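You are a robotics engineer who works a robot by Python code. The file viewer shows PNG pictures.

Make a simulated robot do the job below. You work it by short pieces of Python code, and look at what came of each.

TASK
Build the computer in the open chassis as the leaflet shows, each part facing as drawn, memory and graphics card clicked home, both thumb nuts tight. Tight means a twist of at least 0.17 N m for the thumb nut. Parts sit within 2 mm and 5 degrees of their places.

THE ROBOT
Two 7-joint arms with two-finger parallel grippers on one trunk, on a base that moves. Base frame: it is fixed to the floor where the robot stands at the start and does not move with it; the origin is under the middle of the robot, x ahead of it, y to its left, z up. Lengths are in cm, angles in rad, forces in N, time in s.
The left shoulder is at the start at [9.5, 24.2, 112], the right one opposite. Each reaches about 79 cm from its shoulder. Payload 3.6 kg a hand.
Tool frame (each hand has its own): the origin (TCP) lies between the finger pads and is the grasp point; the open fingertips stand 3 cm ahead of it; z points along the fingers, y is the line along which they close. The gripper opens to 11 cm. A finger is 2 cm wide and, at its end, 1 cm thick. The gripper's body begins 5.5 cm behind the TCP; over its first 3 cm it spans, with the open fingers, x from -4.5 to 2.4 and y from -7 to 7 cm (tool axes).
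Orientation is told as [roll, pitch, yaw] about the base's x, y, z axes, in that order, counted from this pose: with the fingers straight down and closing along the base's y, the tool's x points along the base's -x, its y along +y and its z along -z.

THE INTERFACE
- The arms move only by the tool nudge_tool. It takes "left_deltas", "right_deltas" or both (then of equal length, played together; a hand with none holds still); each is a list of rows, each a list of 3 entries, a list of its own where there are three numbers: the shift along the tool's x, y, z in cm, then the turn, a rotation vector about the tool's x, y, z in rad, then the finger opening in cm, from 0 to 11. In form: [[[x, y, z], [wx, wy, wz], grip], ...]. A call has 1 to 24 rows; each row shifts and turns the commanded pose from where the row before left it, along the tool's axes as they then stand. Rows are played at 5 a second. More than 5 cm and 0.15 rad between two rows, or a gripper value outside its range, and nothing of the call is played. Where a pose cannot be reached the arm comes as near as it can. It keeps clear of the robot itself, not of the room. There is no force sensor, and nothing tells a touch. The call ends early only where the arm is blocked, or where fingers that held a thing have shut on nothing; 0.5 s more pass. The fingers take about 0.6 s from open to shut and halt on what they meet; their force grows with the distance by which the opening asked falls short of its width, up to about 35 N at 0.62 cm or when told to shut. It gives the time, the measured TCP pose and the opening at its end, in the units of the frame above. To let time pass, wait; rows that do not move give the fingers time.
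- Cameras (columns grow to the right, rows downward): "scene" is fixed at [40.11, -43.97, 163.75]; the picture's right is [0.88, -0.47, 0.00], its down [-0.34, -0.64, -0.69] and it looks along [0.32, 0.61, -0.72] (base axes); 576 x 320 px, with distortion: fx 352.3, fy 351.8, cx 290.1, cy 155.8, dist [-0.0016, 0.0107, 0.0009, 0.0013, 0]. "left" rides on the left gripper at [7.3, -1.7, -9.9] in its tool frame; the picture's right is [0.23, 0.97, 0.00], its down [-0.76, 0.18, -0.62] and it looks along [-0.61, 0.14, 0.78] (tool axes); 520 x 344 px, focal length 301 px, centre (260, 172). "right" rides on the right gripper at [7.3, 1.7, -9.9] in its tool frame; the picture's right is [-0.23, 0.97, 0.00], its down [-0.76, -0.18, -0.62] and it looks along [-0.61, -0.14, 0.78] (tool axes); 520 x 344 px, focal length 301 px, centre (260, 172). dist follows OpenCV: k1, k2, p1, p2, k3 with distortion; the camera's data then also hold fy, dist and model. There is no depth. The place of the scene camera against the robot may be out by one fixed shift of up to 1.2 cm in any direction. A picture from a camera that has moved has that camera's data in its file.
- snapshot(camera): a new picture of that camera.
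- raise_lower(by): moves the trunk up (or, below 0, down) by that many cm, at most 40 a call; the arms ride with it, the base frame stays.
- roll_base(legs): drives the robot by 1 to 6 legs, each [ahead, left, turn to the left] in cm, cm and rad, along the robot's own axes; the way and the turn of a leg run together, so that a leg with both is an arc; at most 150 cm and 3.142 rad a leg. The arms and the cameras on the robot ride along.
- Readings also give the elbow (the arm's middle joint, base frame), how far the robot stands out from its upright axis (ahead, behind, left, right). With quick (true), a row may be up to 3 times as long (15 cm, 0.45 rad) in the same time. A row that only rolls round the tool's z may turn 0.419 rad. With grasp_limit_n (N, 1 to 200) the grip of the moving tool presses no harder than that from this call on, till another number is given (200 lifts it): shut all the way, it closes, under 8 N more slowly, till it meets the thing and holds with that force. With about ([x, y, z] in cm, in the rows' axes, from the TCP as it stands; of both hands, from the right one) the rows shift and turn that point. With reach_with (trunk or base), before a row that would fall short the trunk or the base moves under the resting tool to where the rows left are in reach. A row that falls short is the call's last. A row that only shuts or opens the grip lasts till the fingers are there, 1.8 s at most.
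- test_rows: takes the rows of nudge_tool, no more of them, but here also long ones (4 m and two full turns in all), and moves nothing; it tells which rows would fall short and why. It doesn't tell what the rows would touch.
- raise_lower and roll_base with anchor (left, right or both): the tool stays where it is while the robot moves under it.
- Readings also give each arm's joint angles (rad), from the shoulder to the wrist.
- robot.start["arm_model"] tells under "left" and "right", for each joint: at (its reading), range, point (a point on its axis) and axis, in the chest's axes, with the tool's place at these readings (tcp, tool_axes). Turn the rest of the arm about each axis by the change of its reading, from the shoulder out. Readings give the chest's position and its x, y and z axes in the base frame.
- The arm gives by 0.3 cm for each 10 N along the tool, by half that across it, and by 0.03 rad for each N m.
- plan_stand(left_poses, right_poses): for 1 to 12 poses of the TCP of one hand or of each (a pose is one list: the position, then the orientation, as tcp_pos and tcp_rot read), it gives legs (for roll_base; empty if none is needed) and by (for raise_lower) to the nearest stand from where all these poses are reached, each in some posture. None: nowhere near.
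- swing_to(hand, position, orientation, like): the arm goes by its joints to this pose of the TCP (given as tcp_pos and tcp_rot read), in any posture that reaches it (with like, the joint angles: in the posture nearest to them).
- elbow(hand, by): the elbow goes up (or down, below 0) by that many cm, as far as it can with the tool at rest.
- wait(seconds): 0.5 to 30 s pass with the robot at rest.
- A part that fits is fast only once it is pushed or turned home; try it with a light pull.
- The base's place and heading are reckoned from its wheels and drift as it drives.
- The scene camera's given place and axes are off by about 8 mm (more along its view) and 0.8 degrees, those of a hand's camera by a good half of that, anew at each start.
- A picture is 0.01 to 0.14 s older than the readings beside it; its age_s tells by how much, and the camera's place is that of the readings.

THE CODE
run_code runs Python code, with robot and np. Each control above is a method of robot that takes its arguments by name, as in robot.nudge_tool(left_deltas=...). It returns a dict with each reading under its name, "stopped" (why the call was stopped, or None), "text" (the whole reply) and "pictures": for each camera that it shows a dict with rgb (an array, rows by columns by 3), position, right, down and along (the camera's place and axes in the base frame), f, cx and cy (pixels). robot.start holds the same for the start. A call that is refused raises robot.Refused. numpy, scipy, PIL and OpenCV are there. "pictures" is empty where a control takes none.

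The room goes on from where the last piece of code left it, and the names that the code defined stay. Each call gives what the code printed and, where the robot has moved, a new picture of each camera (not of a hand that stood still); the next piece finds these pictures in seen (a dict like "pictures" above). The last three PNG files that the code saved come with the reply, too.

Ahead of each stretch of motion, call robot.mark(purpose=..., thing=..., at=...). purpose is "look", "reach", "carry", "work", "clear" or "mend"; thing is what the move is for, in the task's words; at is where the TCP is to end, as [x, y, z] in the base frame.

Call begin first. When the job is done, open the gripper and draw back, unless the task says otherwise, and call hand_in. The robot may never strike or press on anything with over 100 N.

Request:
begin()

```text
The code runs in /workdir/runs/start0.
time: 0.0
left_tcp_pos: [47.06, 20.24, 114.05]
left_tcp_rot: [0.0, 0.0, 0.001]
left_gripper_width: 11.0
left_joint angles: [2.409, 0.731, -1.724, 1.74, 2.843, -2.189, 1.791]
left_elbow: [30.35, 42.96, 126.29]
right_tcp_pos: [43.79, -23.32, 107.43]
right_tcp_rot: [-0.001, 0.002, -0.001]
right_gripper_width: 10.99
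right_joint angles: [2.173, 0.923, -1.552, 2.005, -1.993, 2.206, -2.801]
right_elbow: [29.0, -47.28, 120.03]
trunk travel left (down, up): [-23.7, 52.6]
robot x, y, heading: [0.14, -0.03, -0.002]
stands out: [52.6, 27.0, 49.8, 53.7]
chest position: [7.55, 0.0, 112.34]
chest axes: [[0.9776, 0.0, -0.2103], [0.0, 1.0, 0.0], [0.2103, 0.0, 0.9776]]
at 0 s; pictures: scene, right, left
```

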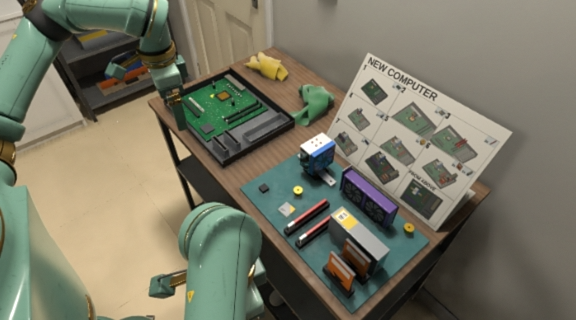

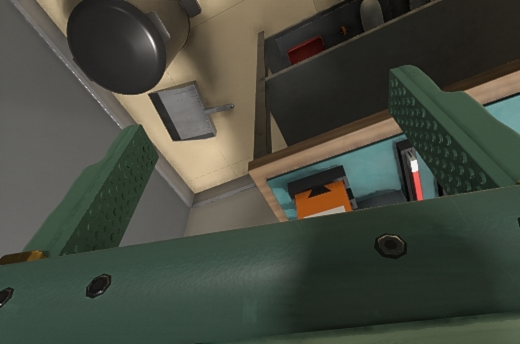

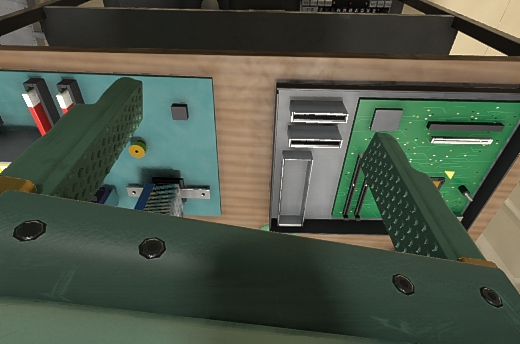

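```python
from PIL import Image
import cv2
print(robot.start.keys())
for k,v in robot.start['pictures'].items():
    print(k,{a:b for a,b in v.items() if a!='rgb'})
print(robot.start['arm_model'])
def save(p,name,box=None,s=3):
    im=p['rgb'] if isinstance(p,dict) else p
    im=np.array(im)
    if box: im=im[box[1]:box[3],box[0]:box[2]]
    im=cv2.resize(im,None,fx=s,fy=s,interpolation=cv2.INTER_CUBIC)
    Image.fromarray(im).save(name)
P=robot.start['pictures']
save(P['scene'],'a.png',(320,40,520,240),6)
save(P['scene'],'b.png',(230,120,450,320),6)
save(P['scene'],'c.png',(140,40,320,180),6)
```

```text
dict_keys(['stopped', 'text', 'time', 'left_tcp_pos', 'left_tcp_rot', 'left_gripper_width', 'left_joint angles', 'left_elbow', 'right_tcp_pos', 'right_tcp_rot', 'right_gripper_width', 'right_joint angles', 'right_elbow', 'trunk travel left (down, up)', 'robot x, y, heading', 'stands out', 'chest position', 'chest axes', 'pictures', 'arm_model'])
scene {'position': array([ 40.11, -43.97, 163.75]), 'right': array([ 0.8841, -0.4673,  0.    ]), 'down': array([-0.3378, -0.6392, -0.6909]), 'along': array([ 0.3228,  0.6108, -0.723 ]), 'f': 352.3, 'cx': 290.1, 'cy': 155.8, 'fy': 351.8, 'dist': array([-0.0016,  0.0107,  0.0009,  0.0013,  0.    ]), 'model': 'radial', 'age_s': 0.054}
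right {'position': array([ 36.48, -21.54, 117.59]), 'right': array([ 0.2286,  0.9735, -0.0011]), 'down': array([ 0.7624, -0.1783,  0.6221]), 'along': array([ 0.6055, -0.143 , -0.7829]), 'f': 301.4, 'cx': 260.0, 'cy': 172.0, 'age_s': 0.042}
left {'position': array([ 39.74,  18.47, 124.04]), 'right': array([-2.276e-01,  9.738e-01, -6.000e-04]), 'down': array([0.7618, 0.1784, 0.6228]), 'along': array([ 0.6066,  0.1413, -0.7824]), 'f': 301.4, 'cx': 260.0, 'cy': 172.0, 'age_s': 0.046}
{'left': {'at': [2.40786, 0.73112, -1.72508, 1.73974, 2.84401, -2.18917, 1.79088], 'range': [[-1.15192, 2.96706], [-0.40143, 2.56563], [-2.56563, 2.56563], [0.03491, 2.51327], [-2.86234, 2.86234], [-2.86234, 2.86234], [-3.00197, 3.00197]], 'point': [[1.93, 17.37, 0.02], [1.93, 24.17, 0.02], [6.59, 30.42, 5.19], [19.09, 42.86, 18.4], [25.07, 36.7, 22.85], [34.16, 20.3, 28.5], [35.32, 20.3, 23.13]], 'axis': [[0.0, -1.0, 0.0], [-0.7431, 0.0, 0.6692], [-0.4982, -0.6677, -0.5532], [0.6656, 0.1144, -0.7375], [-0.464, 0.8374, -0.2888], [-0.9315, 0.1884, 0.311], [-0.2105, 0.0003, 0.9776]], 'slides': [False, False, False, False, False, False, False], 'tcp': [38.16, 20.3, 9.93], 'tool_axes': [[-0.9776, -0.0008, -0.2104], [-0.0007, 1.0, -0.0004], [0.2105, -0.0003, -0.9776]]}, 'right': {'at': [2.17206, 0.92293, -1.55125, 2.00608, -1.99334, 2.2061, -2.80125], 'range': [[-1.15192, 2.96706], [-0.40143, 2.56563], [-2.56563, 2.56563], [0.03491, 2.51327], [-2.86234, 2.86234], [-2.86234, 2.86234], [-3.00197, 3.00197]], 'point': [[1.93, -17.37, 0.02], [1.93, -24.17, 0.02], [6.58, -31.63, 3.22], [19.33, -47.29, 12.04], [24.91, -40.51, 16.1], [32.27, -23.21, 21.58], [33.43, -23.21, 16.2]], 'axis': [[0.0, -1.0, 0.0], [0.5662, 0.0, -0.8242], [0.4974, -0.7974, 0.3417], [-0.5789, -0.0117, 0.8153], [0.376, 0.8834, 0.2798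], [-0.1777, 0.816, -0.55], [0.21, -0.0003, -0.9777]], 'slides': [False, False, False, False, False, False, False], 'tcp': [36.26, -23.22, 3.0], 'tool_axes': [[-0.9777, -0.0003, -0.21], [-0.0002, 1.0, -0.0004], [0.21, -0.0003, -0.9777]]}}
at 0 s; pictures: a.png, b.png, c.png
```

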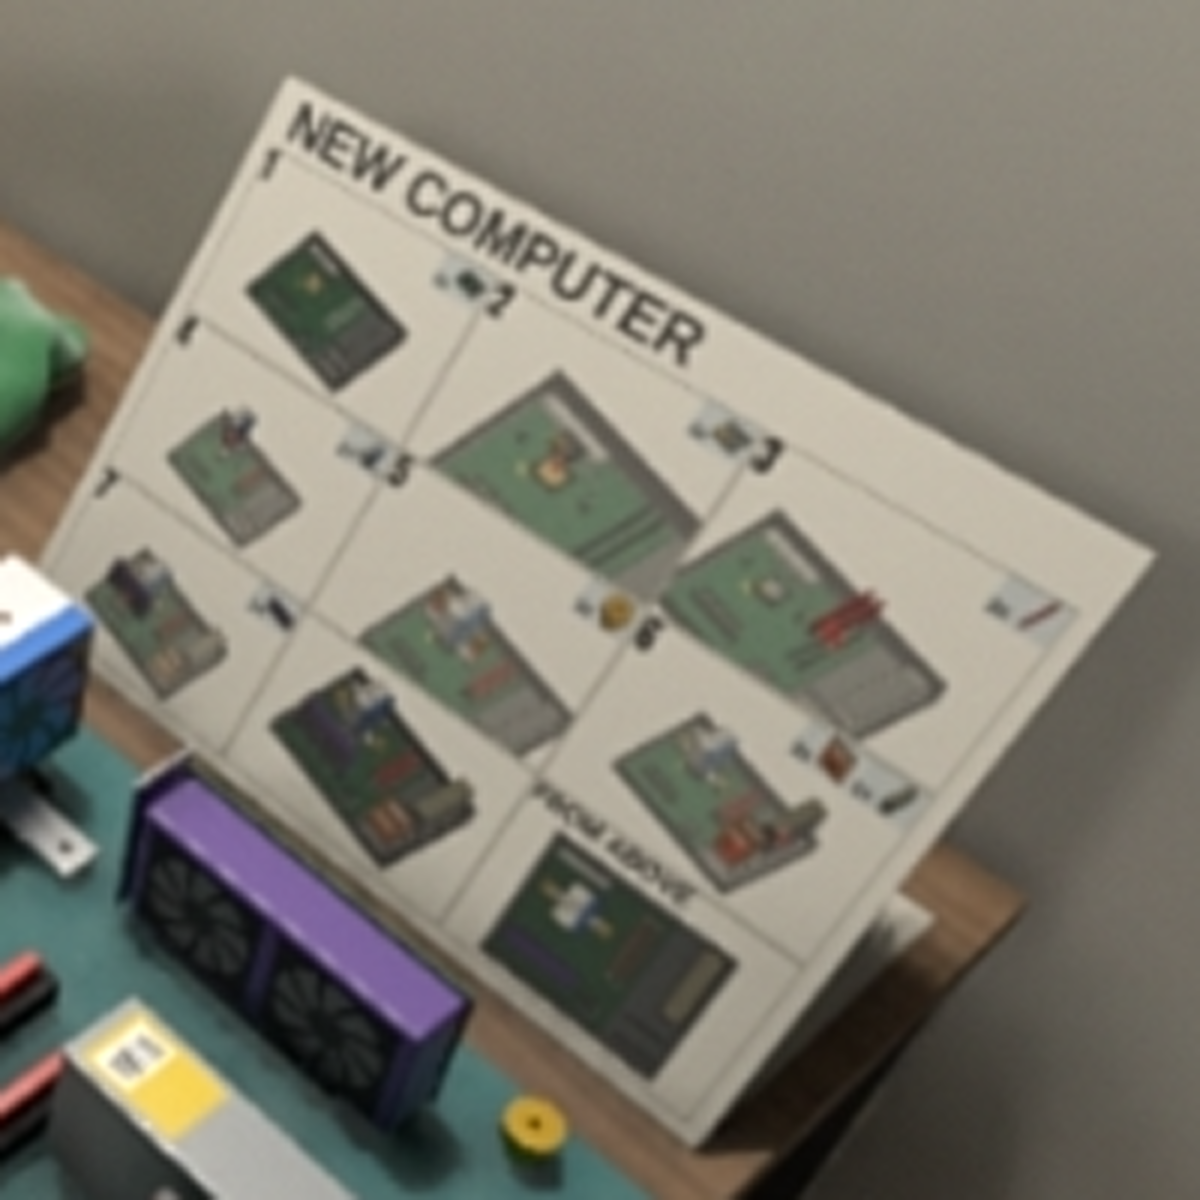

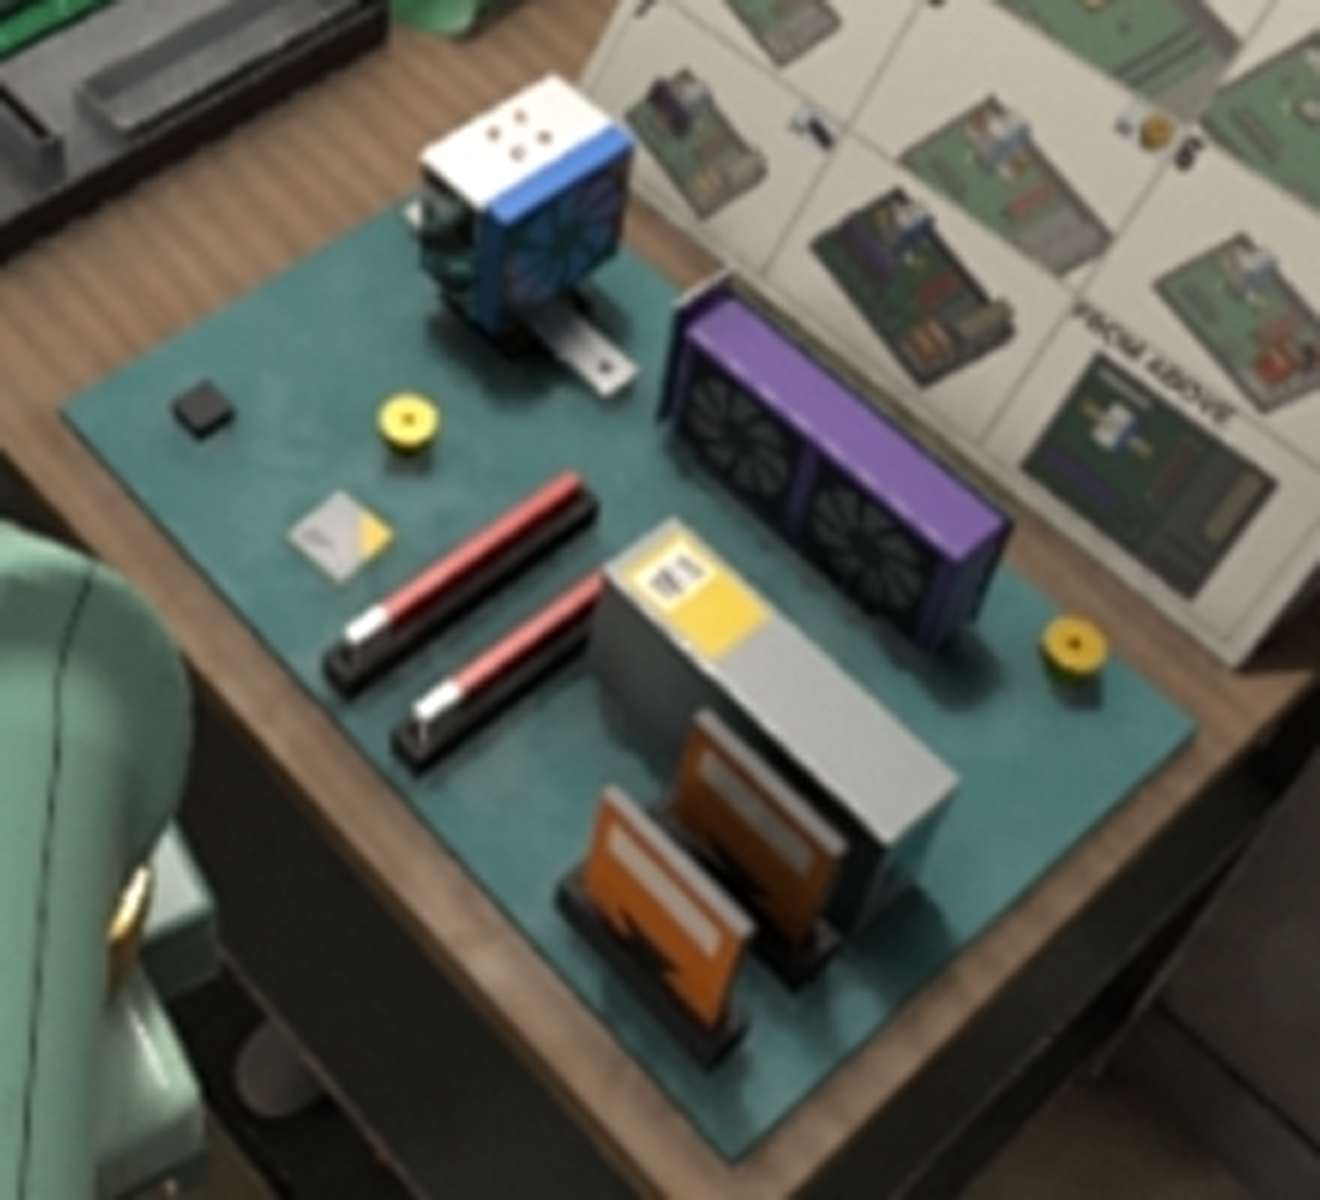

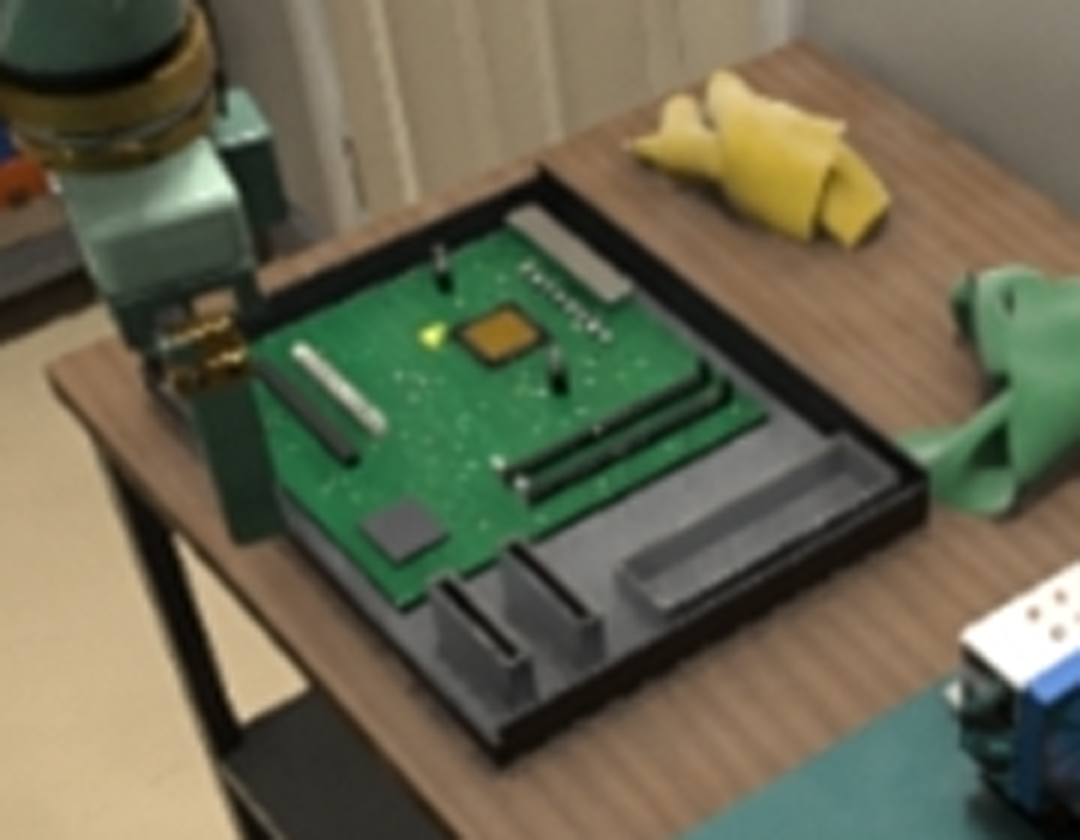

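```python
def snap(cam,n=6):
    ims=[]
    for i in range(n):
        r=robot.snapshot(camera=cam)
        p=r['pictures'][cam]
        ims.append(p['rgb'].astype(np.float32))
    p=dict(p); p['rgb']=np.clip(np.mean(ims,0)+0.5,0,255).astype(np.uint8); p['flt']=np.mean(ims,0)
    p['rd']={k:v for k,v in r.items() if k not in('pictures','text')}
    return p
S0=snap('scene',12); L0=snap('left',8); R0=snap('right',6)
print(S0['rd'])
src=np.float32([[320+290/6,40+75/6],[320+1157/6,40+552/6],[320+697/6,40+1148/6],[320+0/6,40+628/6]])-0.5
dst=np.float32([[0,0],[1400,0],[1400,1100],[0,1100]])
H=cv2.getPerspectiveTransform(src,dst)
Image.fromarray(cv2.warpPerspective(S0['rgb'],H,(1400,1100),flags=cv2.INTER_LANCZOS4)).save('a.png')
save(L0,'b.png',None,3)
save(R0,'c.png',None,3)
```

```text
{'stopped': None, 'taken': ''}
at 0 s; pictures: a.png, b.png, c.png
```

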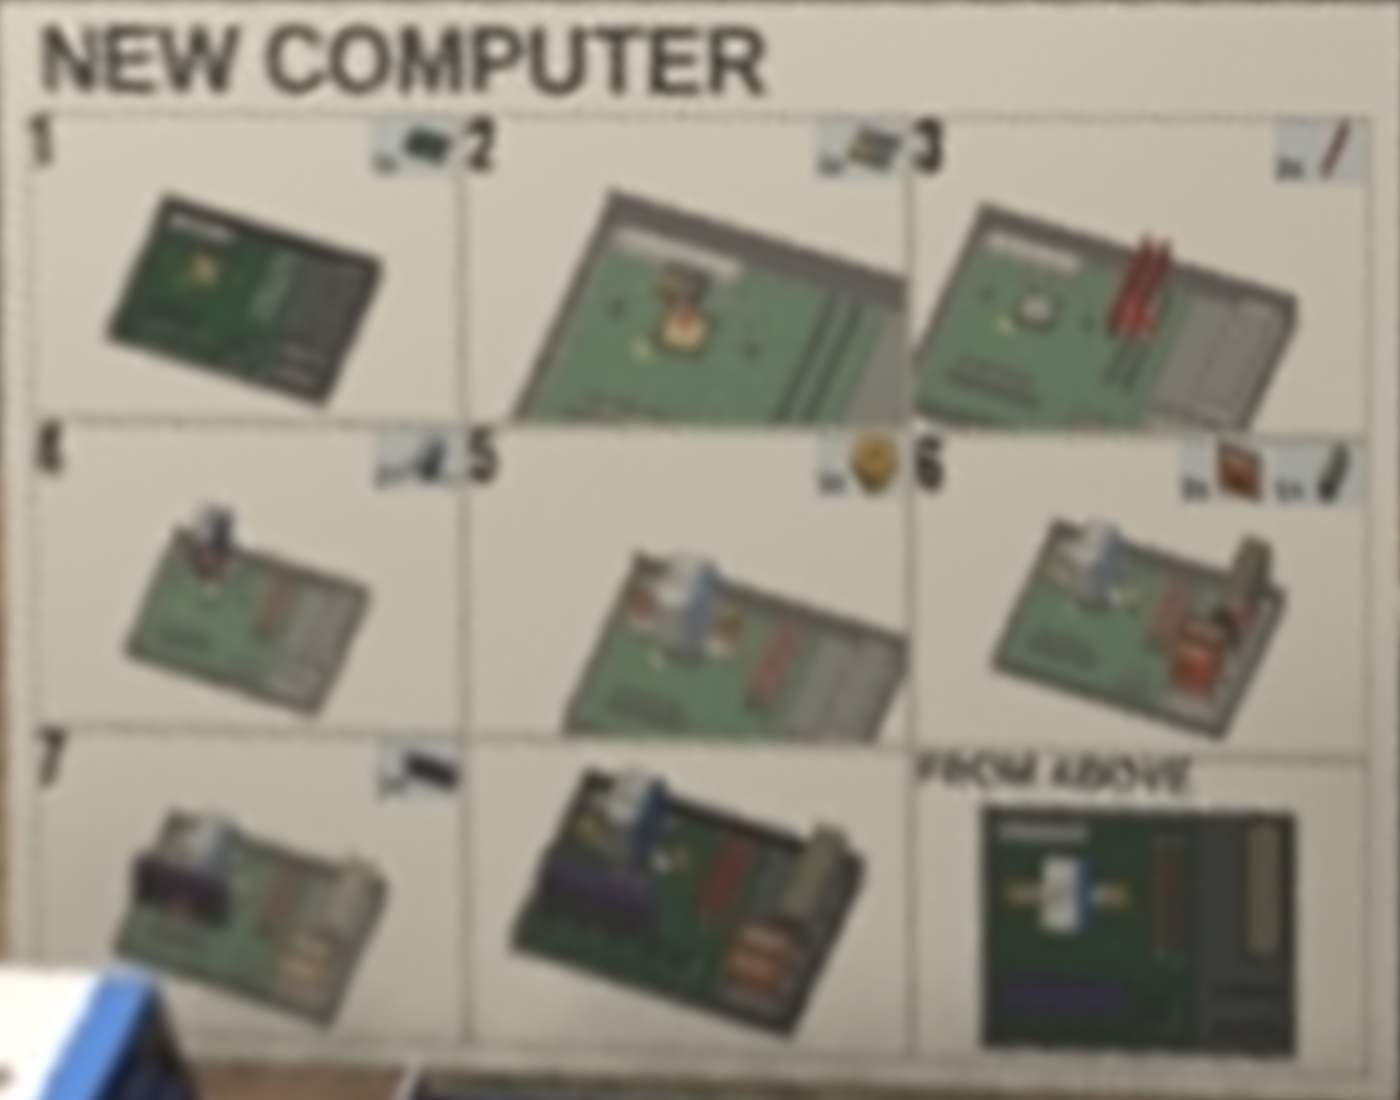

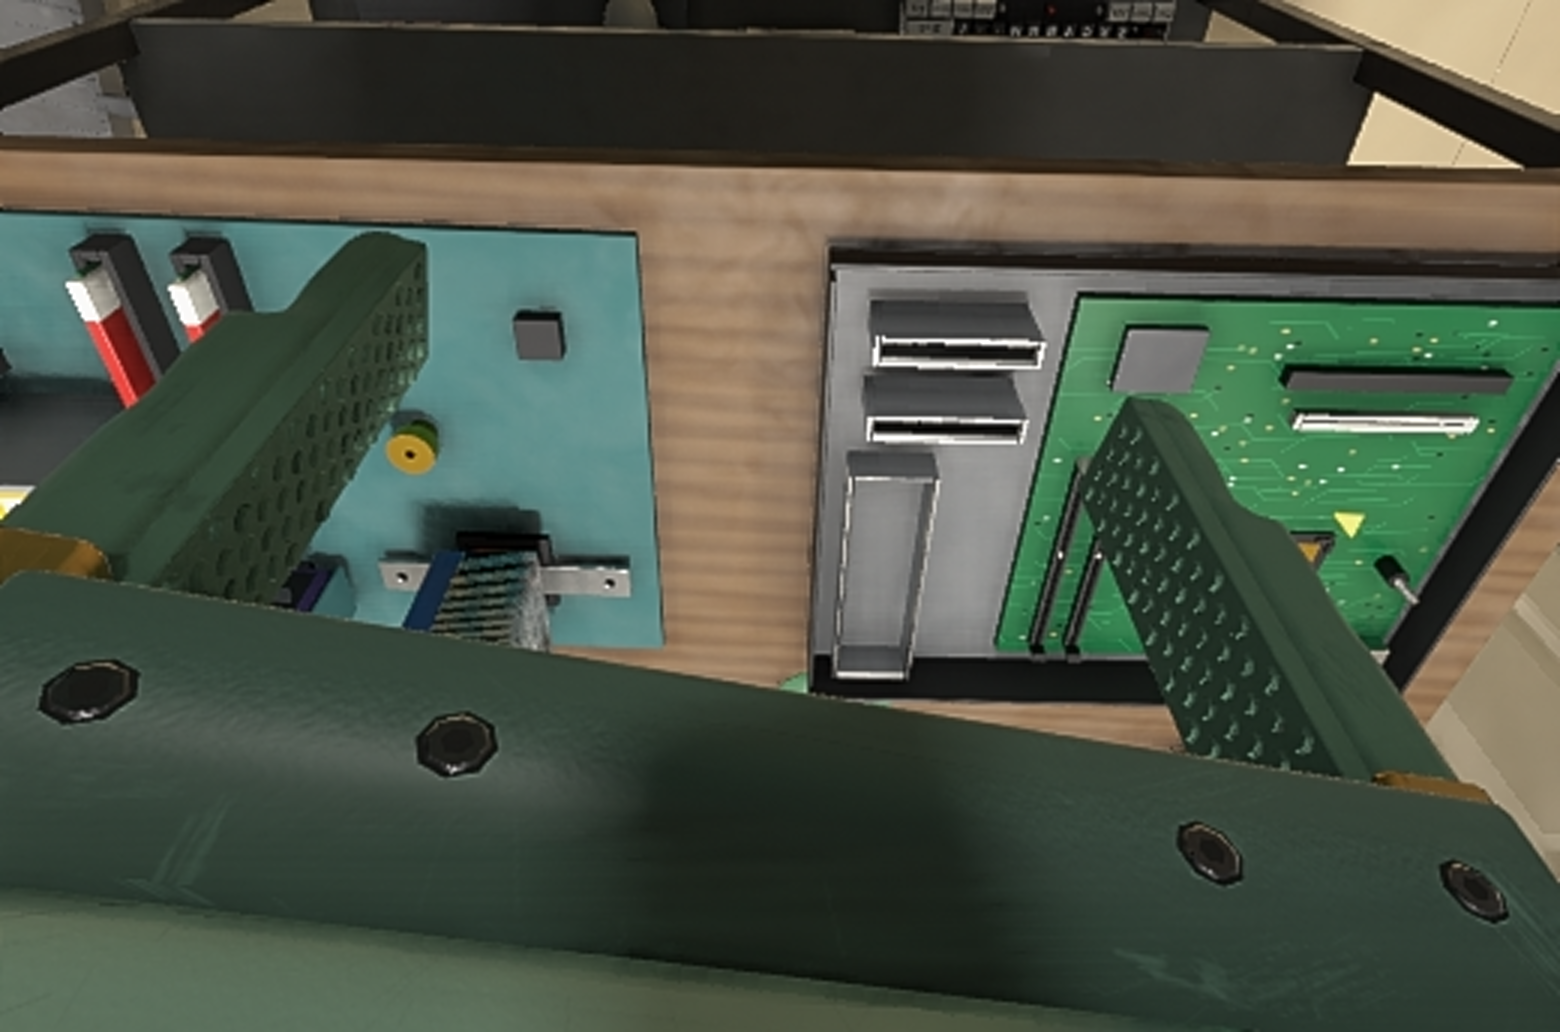

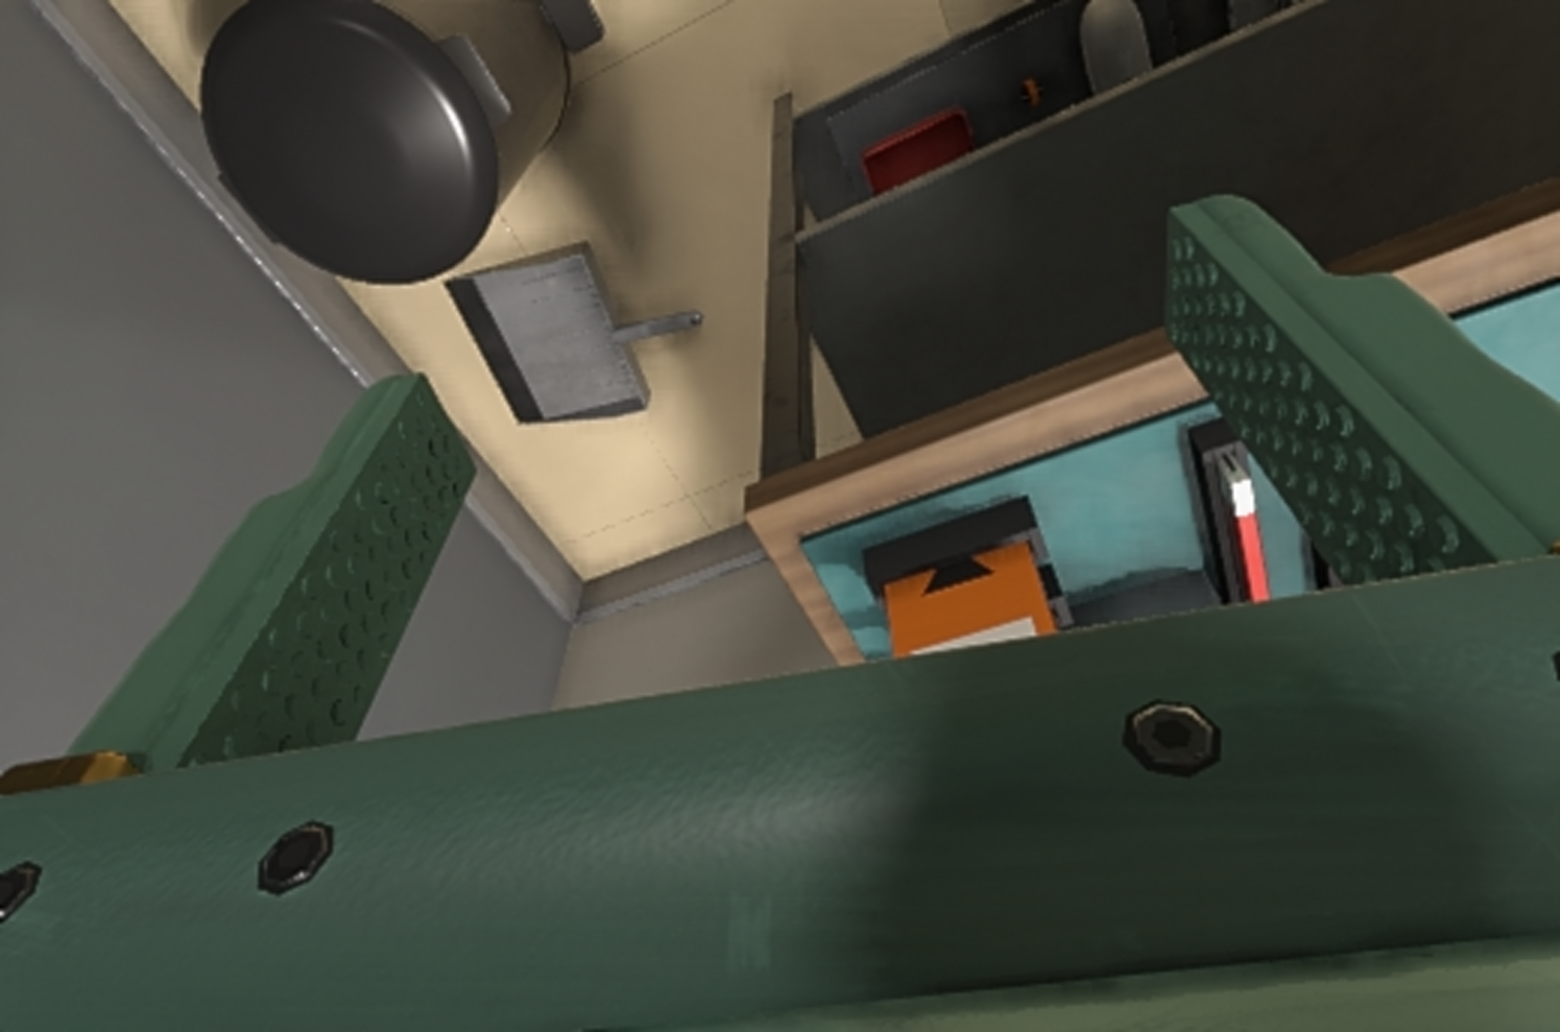

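```python
from scipy.spatial.transform import Rotation as Rot
from scipy.optimize import least_squares
np.set_printoptions(precision=3,suppress=True,linewidth=160)
def camR(p): return np.array([p['right'],p['down'],p['along']],float).T
def proj(p,X):
    X=np.atleast_2d(np.array(X,float)); c=(X-p['position'])@camR(p)
    x=c[:,0]/c[:,2]; y=c[:,1]/c[:,2]
    if 'dist' in p:
        k1,k2,p1,p2,k3=p['dist']; r2=x*x+y*y; f=1+k1*r2+k2*r2*r2
        x,y=x*f+2*p1*x*y+p2*(r2+2*x*x), y*f+p1*(r2+2*y*y)+2*p2*x*y
    return np.stack([p['f']*x+p['cx'],p.get('fy',p['f'])*y+p['cy']],1)
def ray(p,uv):
    x=(uv[0]-p['cx'])/p['f']; y=(uv[1]-p['cy'])/p.get('fy',p['f'])
    if 'dist' in p:
        k1,k2,p1,p2,k3=p['dist']; x0,y0=x,y
        for i in range(8):
            r2=x*x+y*y; f=1+k1*r2+k2*r2*r2
            x,y=(x0-2*p1*x*y-p2*(r2+2*x*x))/f,(y0-p1*(r2+2*y*y)-2*p2*x*y)/f
    d=camR(p)@np.array([x,y,1.]); return np.array(p['position'],float),d/np.linalg.norm(d)
def onz(p,uv,z):
    o,d=ray(p,uv); return o+d*(z-o[2])/d[2]
def tri(obs):
    A=np.zeros((3,3));b=np.zeros(3)
    for p,uv in obs:
        o,d=ray(p,uv);M=np.eye(3)-np.outer(d,d);A+=M;b+=M@o
    X=np.linalg.solve(A,b)
    X=least_squares(lambda X:np.concatenate([proj(p,X)[0]-uv for p,uv in obs]),X).x
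    return X,[np.round(proj(p,X)[0]-uv,1) for p,uv in obs]
sb=lambda x,y:(230+x/6,120+y/6); sc=lambda x,y:(140+x/6,40+y/6); l3=lambda x,y:(x/3,y/3)
for n,a,b in [('matNL',sb(62,412),l3(637,234)),('nut',sb(409,418),l3(410,454)),('blk',sb(203,403),l3(539,340)),('hole R',sb(605,367),l3(402,577)),('tri',sc(433,335),l3(1349,523)),('chip',sc(403,525),l3(1160,360)),('stud L',sc(438,247),l3(1413,600)),('ram2 white',sb(418,712),l3(76,287)),('ram1 white',sb(348,637),l3(178,290)),('chassisNR',sc(497,738),l3(832,264)),('pcie L',sc(298,347),l3(1474,424)),('pcie R',sc(382,425),l3(1296,421))]:
    print(n,*tri([(S0,a),(L0,b)]))
print('matNR',*tri([(S0,sb(735,1163)),(R0,l3(800,538))]))
print('ram2',*tri([(S0,sb(418,712)),(R0,l3(1240,482)),(L0,l3(76,287))]))
```

```text
matNL [55.428 15.889 86.708] [array([-2.5,  2.6]), array([0. , 1.6])]
nut [68.517  6.749 88.006] [array([-2.8,  4.4]), array([0.4, 2.8])]
blk [60.934 12.36  87.685] [array([-2.7,  3.5]), array([0.2, 2.1])]
hole R [78.493  5.761 86.685] [array([-2.5,  5. ]), array([0.7, 3.3])]
tri [60.554 51.741 90.354] [array([-1.4,  8.3]), array([1.3, 3.3])]
chip [53.784 37.515 91.775] [array([-3.2,  5.2]), array([0.4, 2.4])]
stud L [63.239 56.394 91.918] [array([0. , 9.6]), array([1.9, 3.4])]
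ram2 white [62.067 -6.368 88.84 ] [array([-1.8,  2. ]), array([0.1, 1.4])]
ram1 white [61.113 -2.135 89.056] [array([-1.9,  2.1]), array([0.1, 1.4])]
chassisNR [53.504 23.784 90.109] [array([-3.2,  3.6]), array([0.1, 2. ])]
pcie L [52.791 50.122 93.659] [array([-2.2,  7.9]), array([1. , 2.9])]
pcie R [55.075 44.414 92.021] [array([-2.8,  6.9]), array([0.8, 2.9])]
matNR [ 64.312 -26.465  84.337] [array([-0.9,  6.8]), array([4.4, 2.4])]
ram2 [62.895 -7.497 87.148] [array([3.3, 7.9]), array([4., 1.]), array([ 0.1, -0.2])]
at 0 s; pictures: none, as the robot has not moved
```

```python
def grid(p,name,box,s,step=10,pts=None,gamma=1.0):
    im=p['rgb'] if isinstance(p,dict) else p
    x0,y0,x1,y1=box
    im=cv2.resize(np.array(im)[y0:y1,x0:x1],None,fx=s,fy=s,interpolation=cv2.INTER_CUBIC)
    if gamma!=1: im=(255*(im/255.)**gamma).astype(np.uint8)
    im=np.ascontiguousarray(im)
    if step:
      for x in range((x0//step+1)*step,x1,step):
        cv2.line(im,(int((x-x0)*s),0),(int((x-x0)*s),8),(255,255,0),1); cv2.putText(im,str(x),(int((x-x0)*s)-12,20),0,0.4,(255,255,0),1)
      for y in range((y0//step+1)*step,y1,step):
        cv2.line(im,(0,int((y-y0)*s)),(8,int((y-y0)*s)),(255,255,0),1); cv2.putText(im,str(y),(10,int((y-y0)*s)+4),0,0.4,(255,255,0),1)
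    if pts is not None:
        for q in pts: cv2.circle(im,(int(round((q[0]-x0)*s)),int(round((q[1]-y0)*s))),3,(255,0,255),1)
    Image.fromarray(im).save(name)
grid(S0,'a.png',(0,0,576,320),3,20,gamma=0.7)
grid(S0,'b.png',(310,150,440,310),8,10,gamma=0.55)
grid(L0,'c.png',(0,60,240,230),6,10,gamma=0.7)
```

```text
at 0 s; pictures: a.png, b.png, c.png
```

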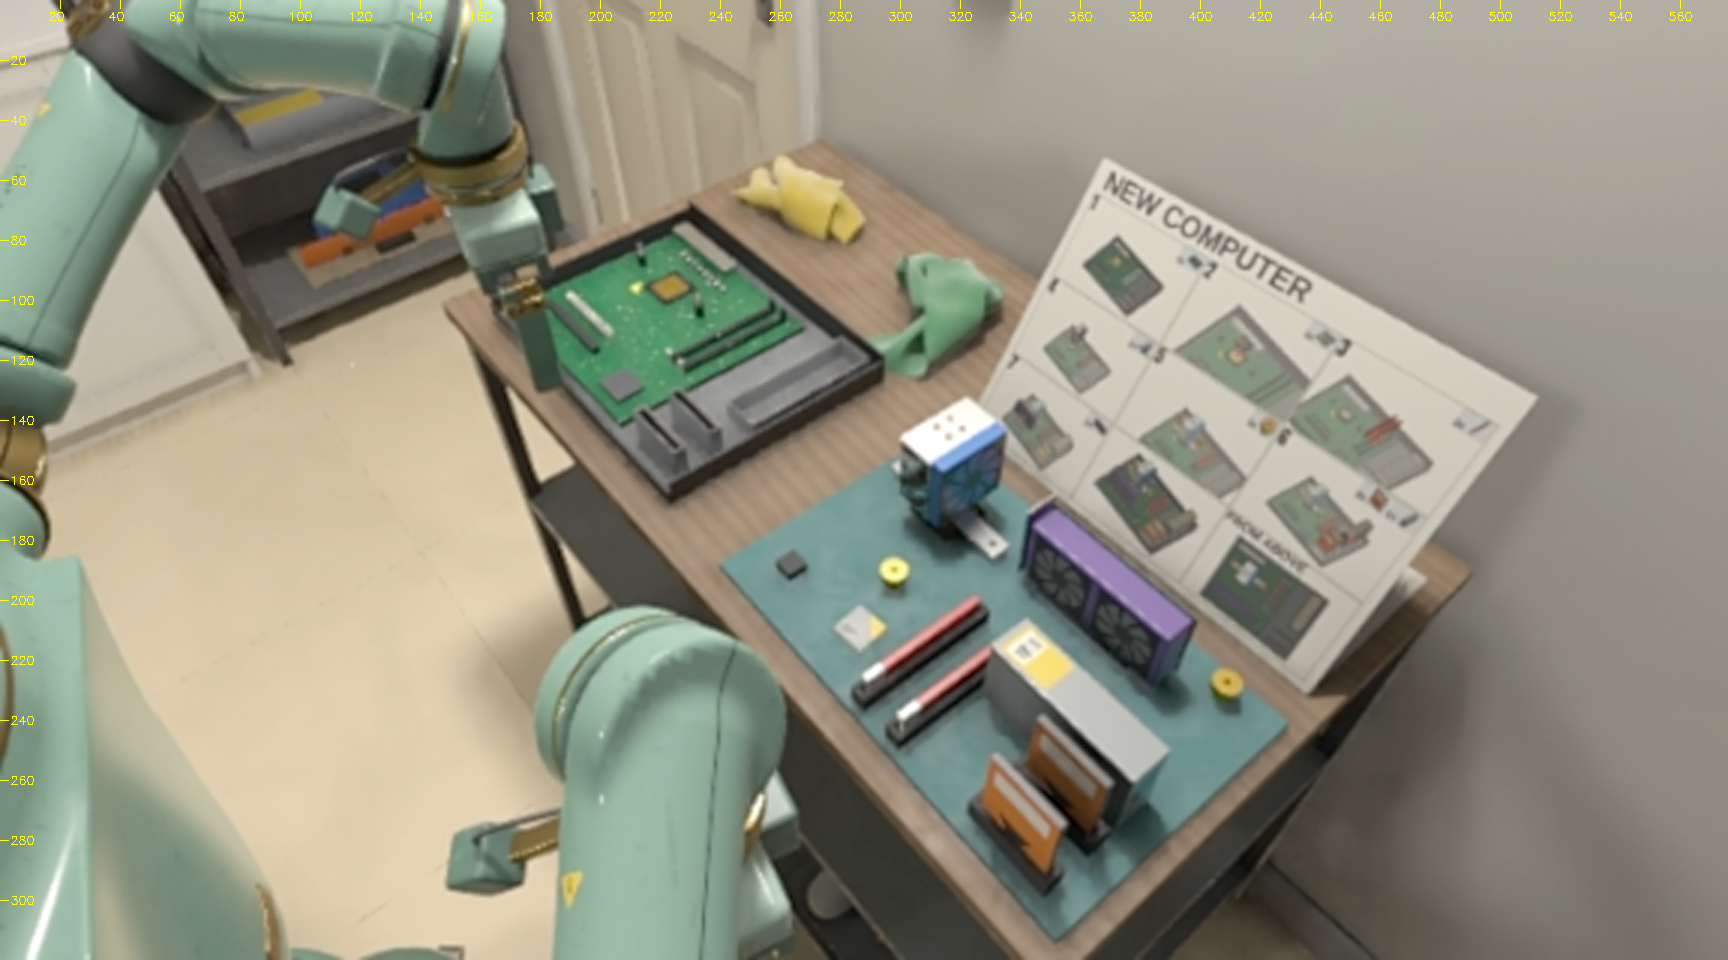

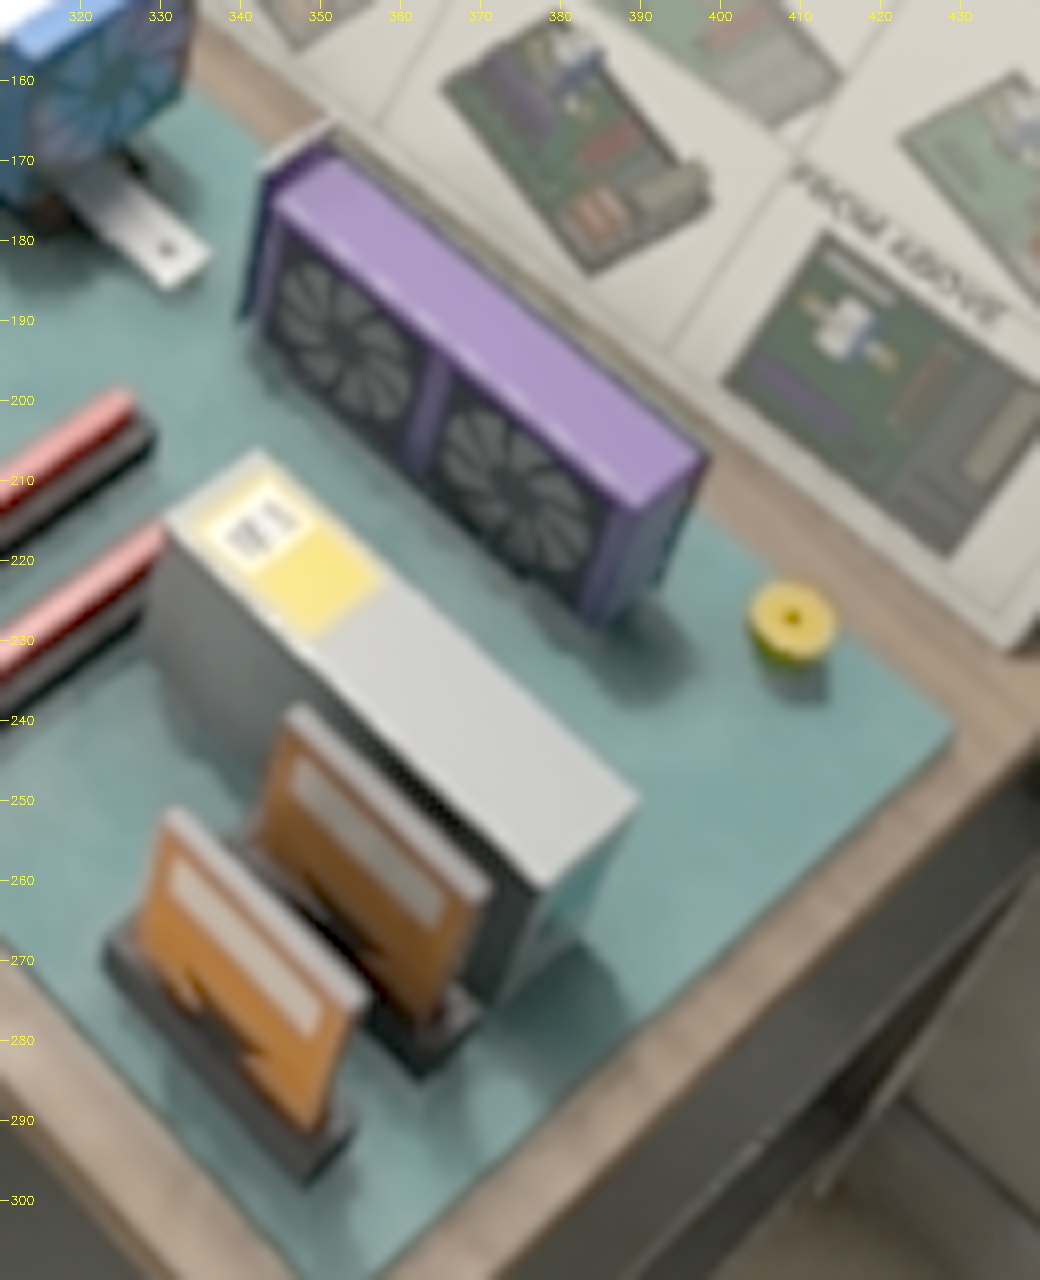

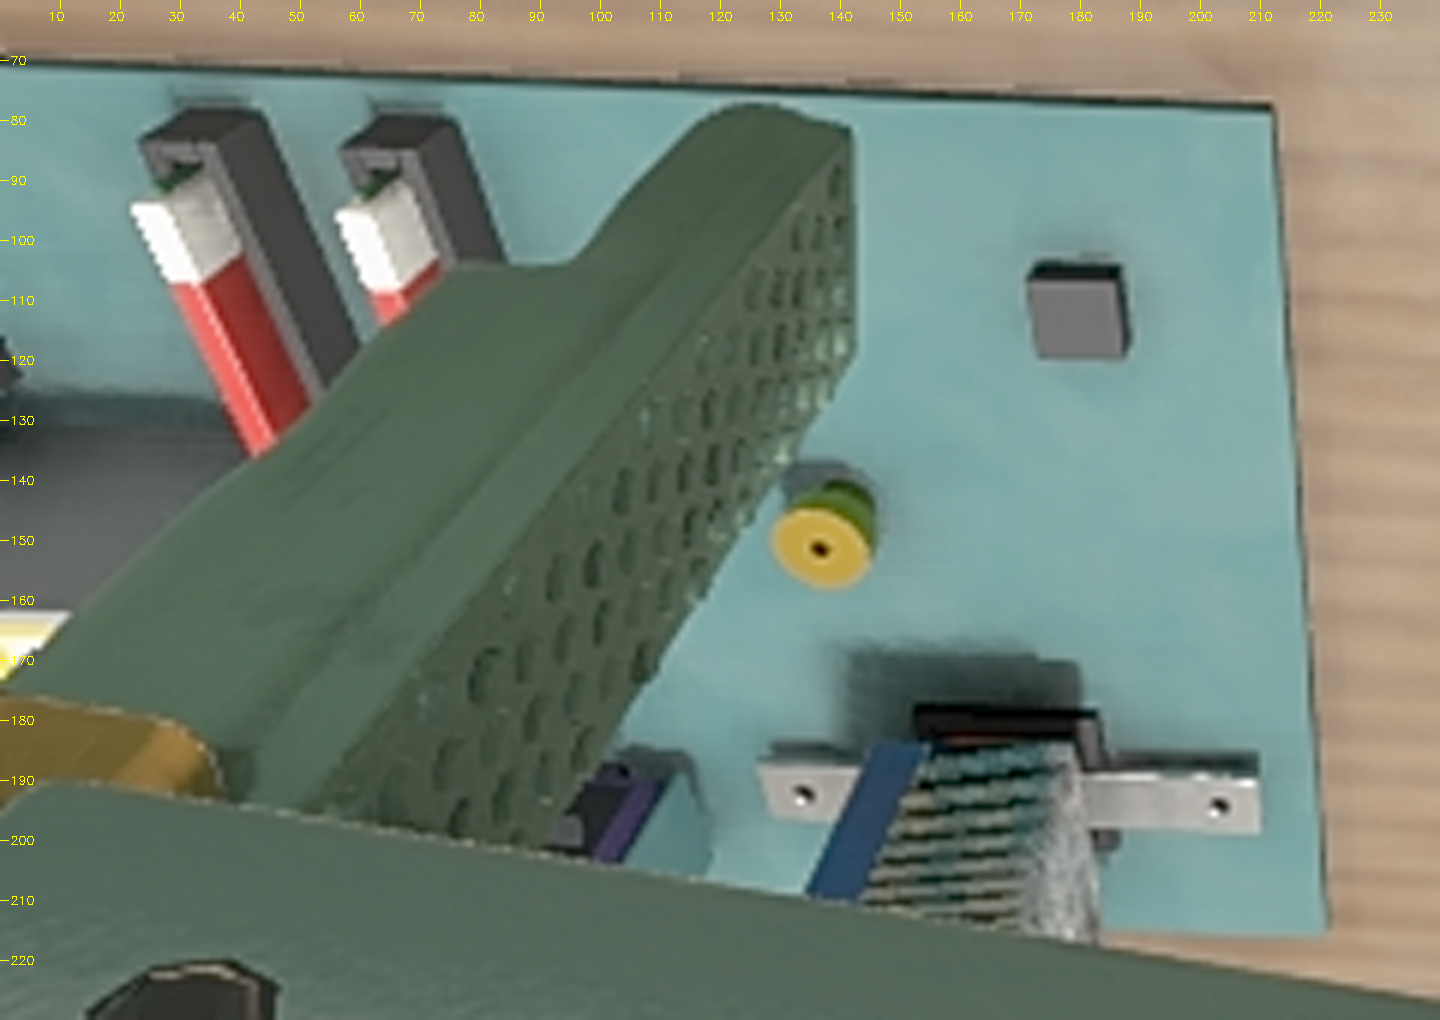

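```python
def adj(p,d):
    q=dict(p); R=camR(p); U,_,Vt=np.linalg.svd(R); R=U@Vt
    q['position']=np.array(p['position'],float)+R@d[:3]
    R2=R@Rot.from_rotvec(d[3:6]).as_matrix()
    q['right'],q['down'],q['along']=R2.T
    return q
s3=l3
obs0={'matNL':[('s',sb(62,412)),('l',l3(637,234))],'nut':[('s',sb(409,418)),('l',l3(410,454))],'blk':[('s',sb(203,403)),('l',l3(539,340))],
'holeR':[('s',sb(605,367)),('l',l3(402,577))],'tri':[('s',sc(433,335)),('l',l3(1349,523))],'chip':[('s',sc(403,525)),('l',l3(1160,360))],
'studL':[('s',sc(438,247)),('l',l3(1413,600))],'r2':[('s',sb(418,712)),('l',l3(76,281)),('r',l3(1240,482))],'r1':[('s',sb(348,637)),('l',l3(177,285))],
'pl':[('s',sc(298,347)),('l',l3(1474,424))],'pr':[('s',sc(382,425)),('l',l3(1296,421))],'matNR':[('s',sb(735,1163)),('r',l3(800,538))],
'matFR':[('s',sb(1195,727))],'matFL':[('l',l3(664,647))],'tNL':[('s',s3(444,304))],'tFL':[('s',s3(821,141))],'tFR':[('s',s3(1473,571))],'tNR':[('r',l3(746,516))]}
names=list(obs0); C={'s':S0,'l':L0,'r':R0}
def unpack(x): return {k:adj(C[k],x[6*i:6*i+6]) for i,k in enumerate('slr')},dict(zip(names,x[19:].reshape(-1,3)))
def res(x):
    c,X=unpack(x); r=[]
    for n in names:
        for k,uv in obs0[n]: r+=list((proj(c[k],X[n])[0]-uv)/0.5)
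    r+=list(x[0:3]/1.0)+list(x[3:6]/0.011)+list(x[6:9]/.4)+list(x[9:12]/.007)+list(x[12:15]/.4)+list(x[15:18]/.007)
    u=np.array([np.cos(x[18]),np.sin(x[18]),0]);v=np.array([-u[1],u[0],0])
    for pre in('mat','t'):
        for n in('NR','FR','FL'): r.append((X[pre+n][2]-X[pre+'NL'][2])/.02)
        r+=[(X[pre+'NL']-X[pre+'NR'])@u/.1,(X[pre+'FL']-X[pre+'FR'])@u/.1,(X[pre+'NL']-X[pre+'FL'])@v/.1,(X[pre+'NR']-X[pre+'FR'])@v/.1]
    r+=[(X['matNL'][2]-X['tNL'][2]-.2)/.1,(X['pl'][2]-X['pr'][2])/.05,(X['r1'][2]-X['r2'][2])/.05]
    return np.array(r)
x0=np.r_[np.zeros(18),0.21,np.concatenate([onz(C[obs0[n][0][0]],obs0[n][0][1],86) for n in names])]
sol=least_squares(res,x0); c0,X0=unpack(sol.x); th=sol.x[18]
print(sol.cost,sol.x[:19])
Rt=Rot.from_euler('z',th).as_matrix()
for n in names: print(n,X0[n],Rt.T@X0[n])
zt=X0['tNL'][2]
for n,uv,h in [('cpu',sb(340,535),1.5),('nut2',sb(1073,643),2),('gpu top',sb(845,425),8),('psu top',sb(780,675),7),('drive1',sb(680,860),8),('drive2',sb(775,780),8),('cooler',sb(525,145),9),('socket',sc(500,333),1.5),('studR',sc(560,392),1),('ram slot',sc(600,430),1.5),('bay',sc(760,520),2),('dr1',sc(480,618),4),('leaflet R',s3(1308,692),0),('chFL',sc(543,168),3),('chFR',sc(928,483),3)]:
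    X=onz(c0['s'],uv,zt+h); print(n,X,Rt.T@X)
```

```text
18.92757329342537 [ 0.287  0.69   0.751 -0.024  0.009  0.002  0.067  0.265 -0.188  0.008  0.003  0.003 -0.092 -0.168  0.057 -0.001 -0.001 -0.006  0.201]
matNL [56.762 15.698 82.323] [58.752  4.061 82.323]
nut [70.151  5.904 85.012] [69.919 -8.207 85.012]
blk [62.536 11.864 83.993] [63.646 -0.848 83.993]
holeR [80.278  4.912 83.878] [ 79.645 -11.199  83.878]
tri [63.97  58.092 83.641] [74.272 44.165 83.641]
chip [56.484 41.925 84.475] [63.711 29.816 84.475]
studL [66.195 61.906 86.879] [77.213 47.459 86.879]
r2 [62.909 -7.871 86.363] [ 60.075 -20.26   86.363]
r1 [62.059 -3.543 86.364] [ 60.105 -15.85   86.364]
pl [56.336 60.047 84.106] [67.181 47.604 84.106]
pr [58.303 50.819 84.106] [67.268 38.168 84.106]
matNR [ 65.342 -27.448  82.318] [ 58.554 -39.93   82.318]
matFR [ 92.832 -21.906  82.321] [ 86.597 -39.982  82.321]
matFL [84.147 21.218 82.328] [86.688  4.008 82.328]
tNL [43.211 68.153 82.178] [55.936 58.164 82.178]
tFL [99.517 79.634 82.178] [113.402  58.185  82.178]
tFR [119.477 -18.26   82.18 ] [113.434 -41.724  82.18 ]
tNR [ 63.23  -29.751  82.182] [ 56.025 -41.765  82.182]
cpu [64.898  2.615 83.678] [ 64.116 -10.382  83.678]
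nut2 [ 89.653 -17.13   84.178] [ 84.434 -34.668  84.178]
gpu top [84.474 -6.413 90.178] [ 81.498 -23.133  90.178]
psu top [ 75.38  -14.543  89.178] [ 70.965 -29.287  89.178]
drive1 [ 67.201 -19.439  90.178] [ 61.974 -32.452  90.178]
drive2 [ 72.116 -18.476  90.178] [ 66.982 -32.489  90.178]
cooler [80.542 13.445 91.178] [81.605 -2.89  91.178]
socket [67.558 56.321 83.678] [77.434 41.714 83.678]
studR [68.83  50.087 83.178] [77.437 35.352 83.178]
ram slot [69.39  45.271 83.678] [77.025 30.521 83.678]
bay [73.973 33.691 84.178] [79.207 18.259 84.178]
dr1 [57.442 31.812 86.178] [62.633 19.715 86.178]
leaflet R [ 96.427 -20.555  82.178] [ 90.39  -39.375  82.178]
chFL [75.62  69.14  85.178] [87.891 52.668 85.178]
chFR [82.936 31.065 85.178] [87.465 13.898 85.178]
at 0 s; pictures: none, as the robot has not moved
```

```python
def T2B(q): return Rt@np.array(q,float)
def pose(q,yaw): return [float(a) for a in list(T2B(q))+[0,0,th+yaw]]
pts=[((84.4,-34.7,86),0),((81.5,-23,91),np.pi/2),((62,-32.5,91),np.pi/2),((64,-10.4,86),0),((77.3,47.6,90),0),((77.4,41.5,93),0),((67,41,93),np.pi/2),((62.6,19.7,92),np.pi/2),((79,18,92),0),((81.6,-3,92),0)]
for h in('right','left'):
  for sub in (pts,pts[1:],pts[2:]):
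    try:
        r=robot.plan_stand(**{h+'_poses':[pose(*p) for p in sub]}); print(h,len(sub),r['text'])
    except Exception as e: print(e)
print(robot.start['text'])
print([m for m in dir(robot) if not m.startswith('_')])
```

```text
right 10 legs: [[15.0, 15.0, 0.0], [0.0, 0.0, 1.047]]
by: -10.0
right 9 legs: [[15.0, 15.0, 0.0], [0.0, 0.0, 1.047]]
by: -10.0
right 8 legs: [[15.0, 15.0, 0.0], [0.0, 0.0, 1.047]]
by: -20.0
left 10 legs: [[22.5, 7.5, 0.0], [0.0, 0.0, -0.524]]
by: -20.0
left 9 legs: [[22.5, 0.0, 0.0], [0.0, 0.0, -0.262]]
by: -20.0
left 8 legs: [[22.5, 0.0, 0.0], [0.0, 0.0, -0.262]]
by: -20.0
time: 0.0
left_tcp_pos: [47.06, 20.24, 114.05]
left_tcp_rot: [0.0, 0.0, 0.001]
left_gripper_width: 11.0
left_joint angles: [2.409, 0.731, -1.724, 1.74, 2.843, -2.189, 1.791]
left_elbow: [30.35, 42.96, 126.29]
right_tcp_pos: [43.79, -23.32, 107.43]
right_tcp_rot: [-0.001, 0.002, -0.001]
right_gripper_width: 10.99
right_joint angles: [2.173, 0.923, -1.552, 2.005, -1.993, 2.206, -2.801]
right_elbow: [29.0, -47.28, 120.03]
trunk travel left (down, up): [-23.7, 52.6]
robot x, y, heading: [0.14, -0.03, -0.002]
stands out: [52.6, 27.0, 49.8, 53.7]
chest position: [7.55, 0.0, 112.34]
chest axes: [[0.9776, 0.0, -0.2103], [0.0, 1.0, 0.0], [0.2103, 0.0, 0.9776]]
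['Refused', 'start']
at 0 s; pictures: scene
```

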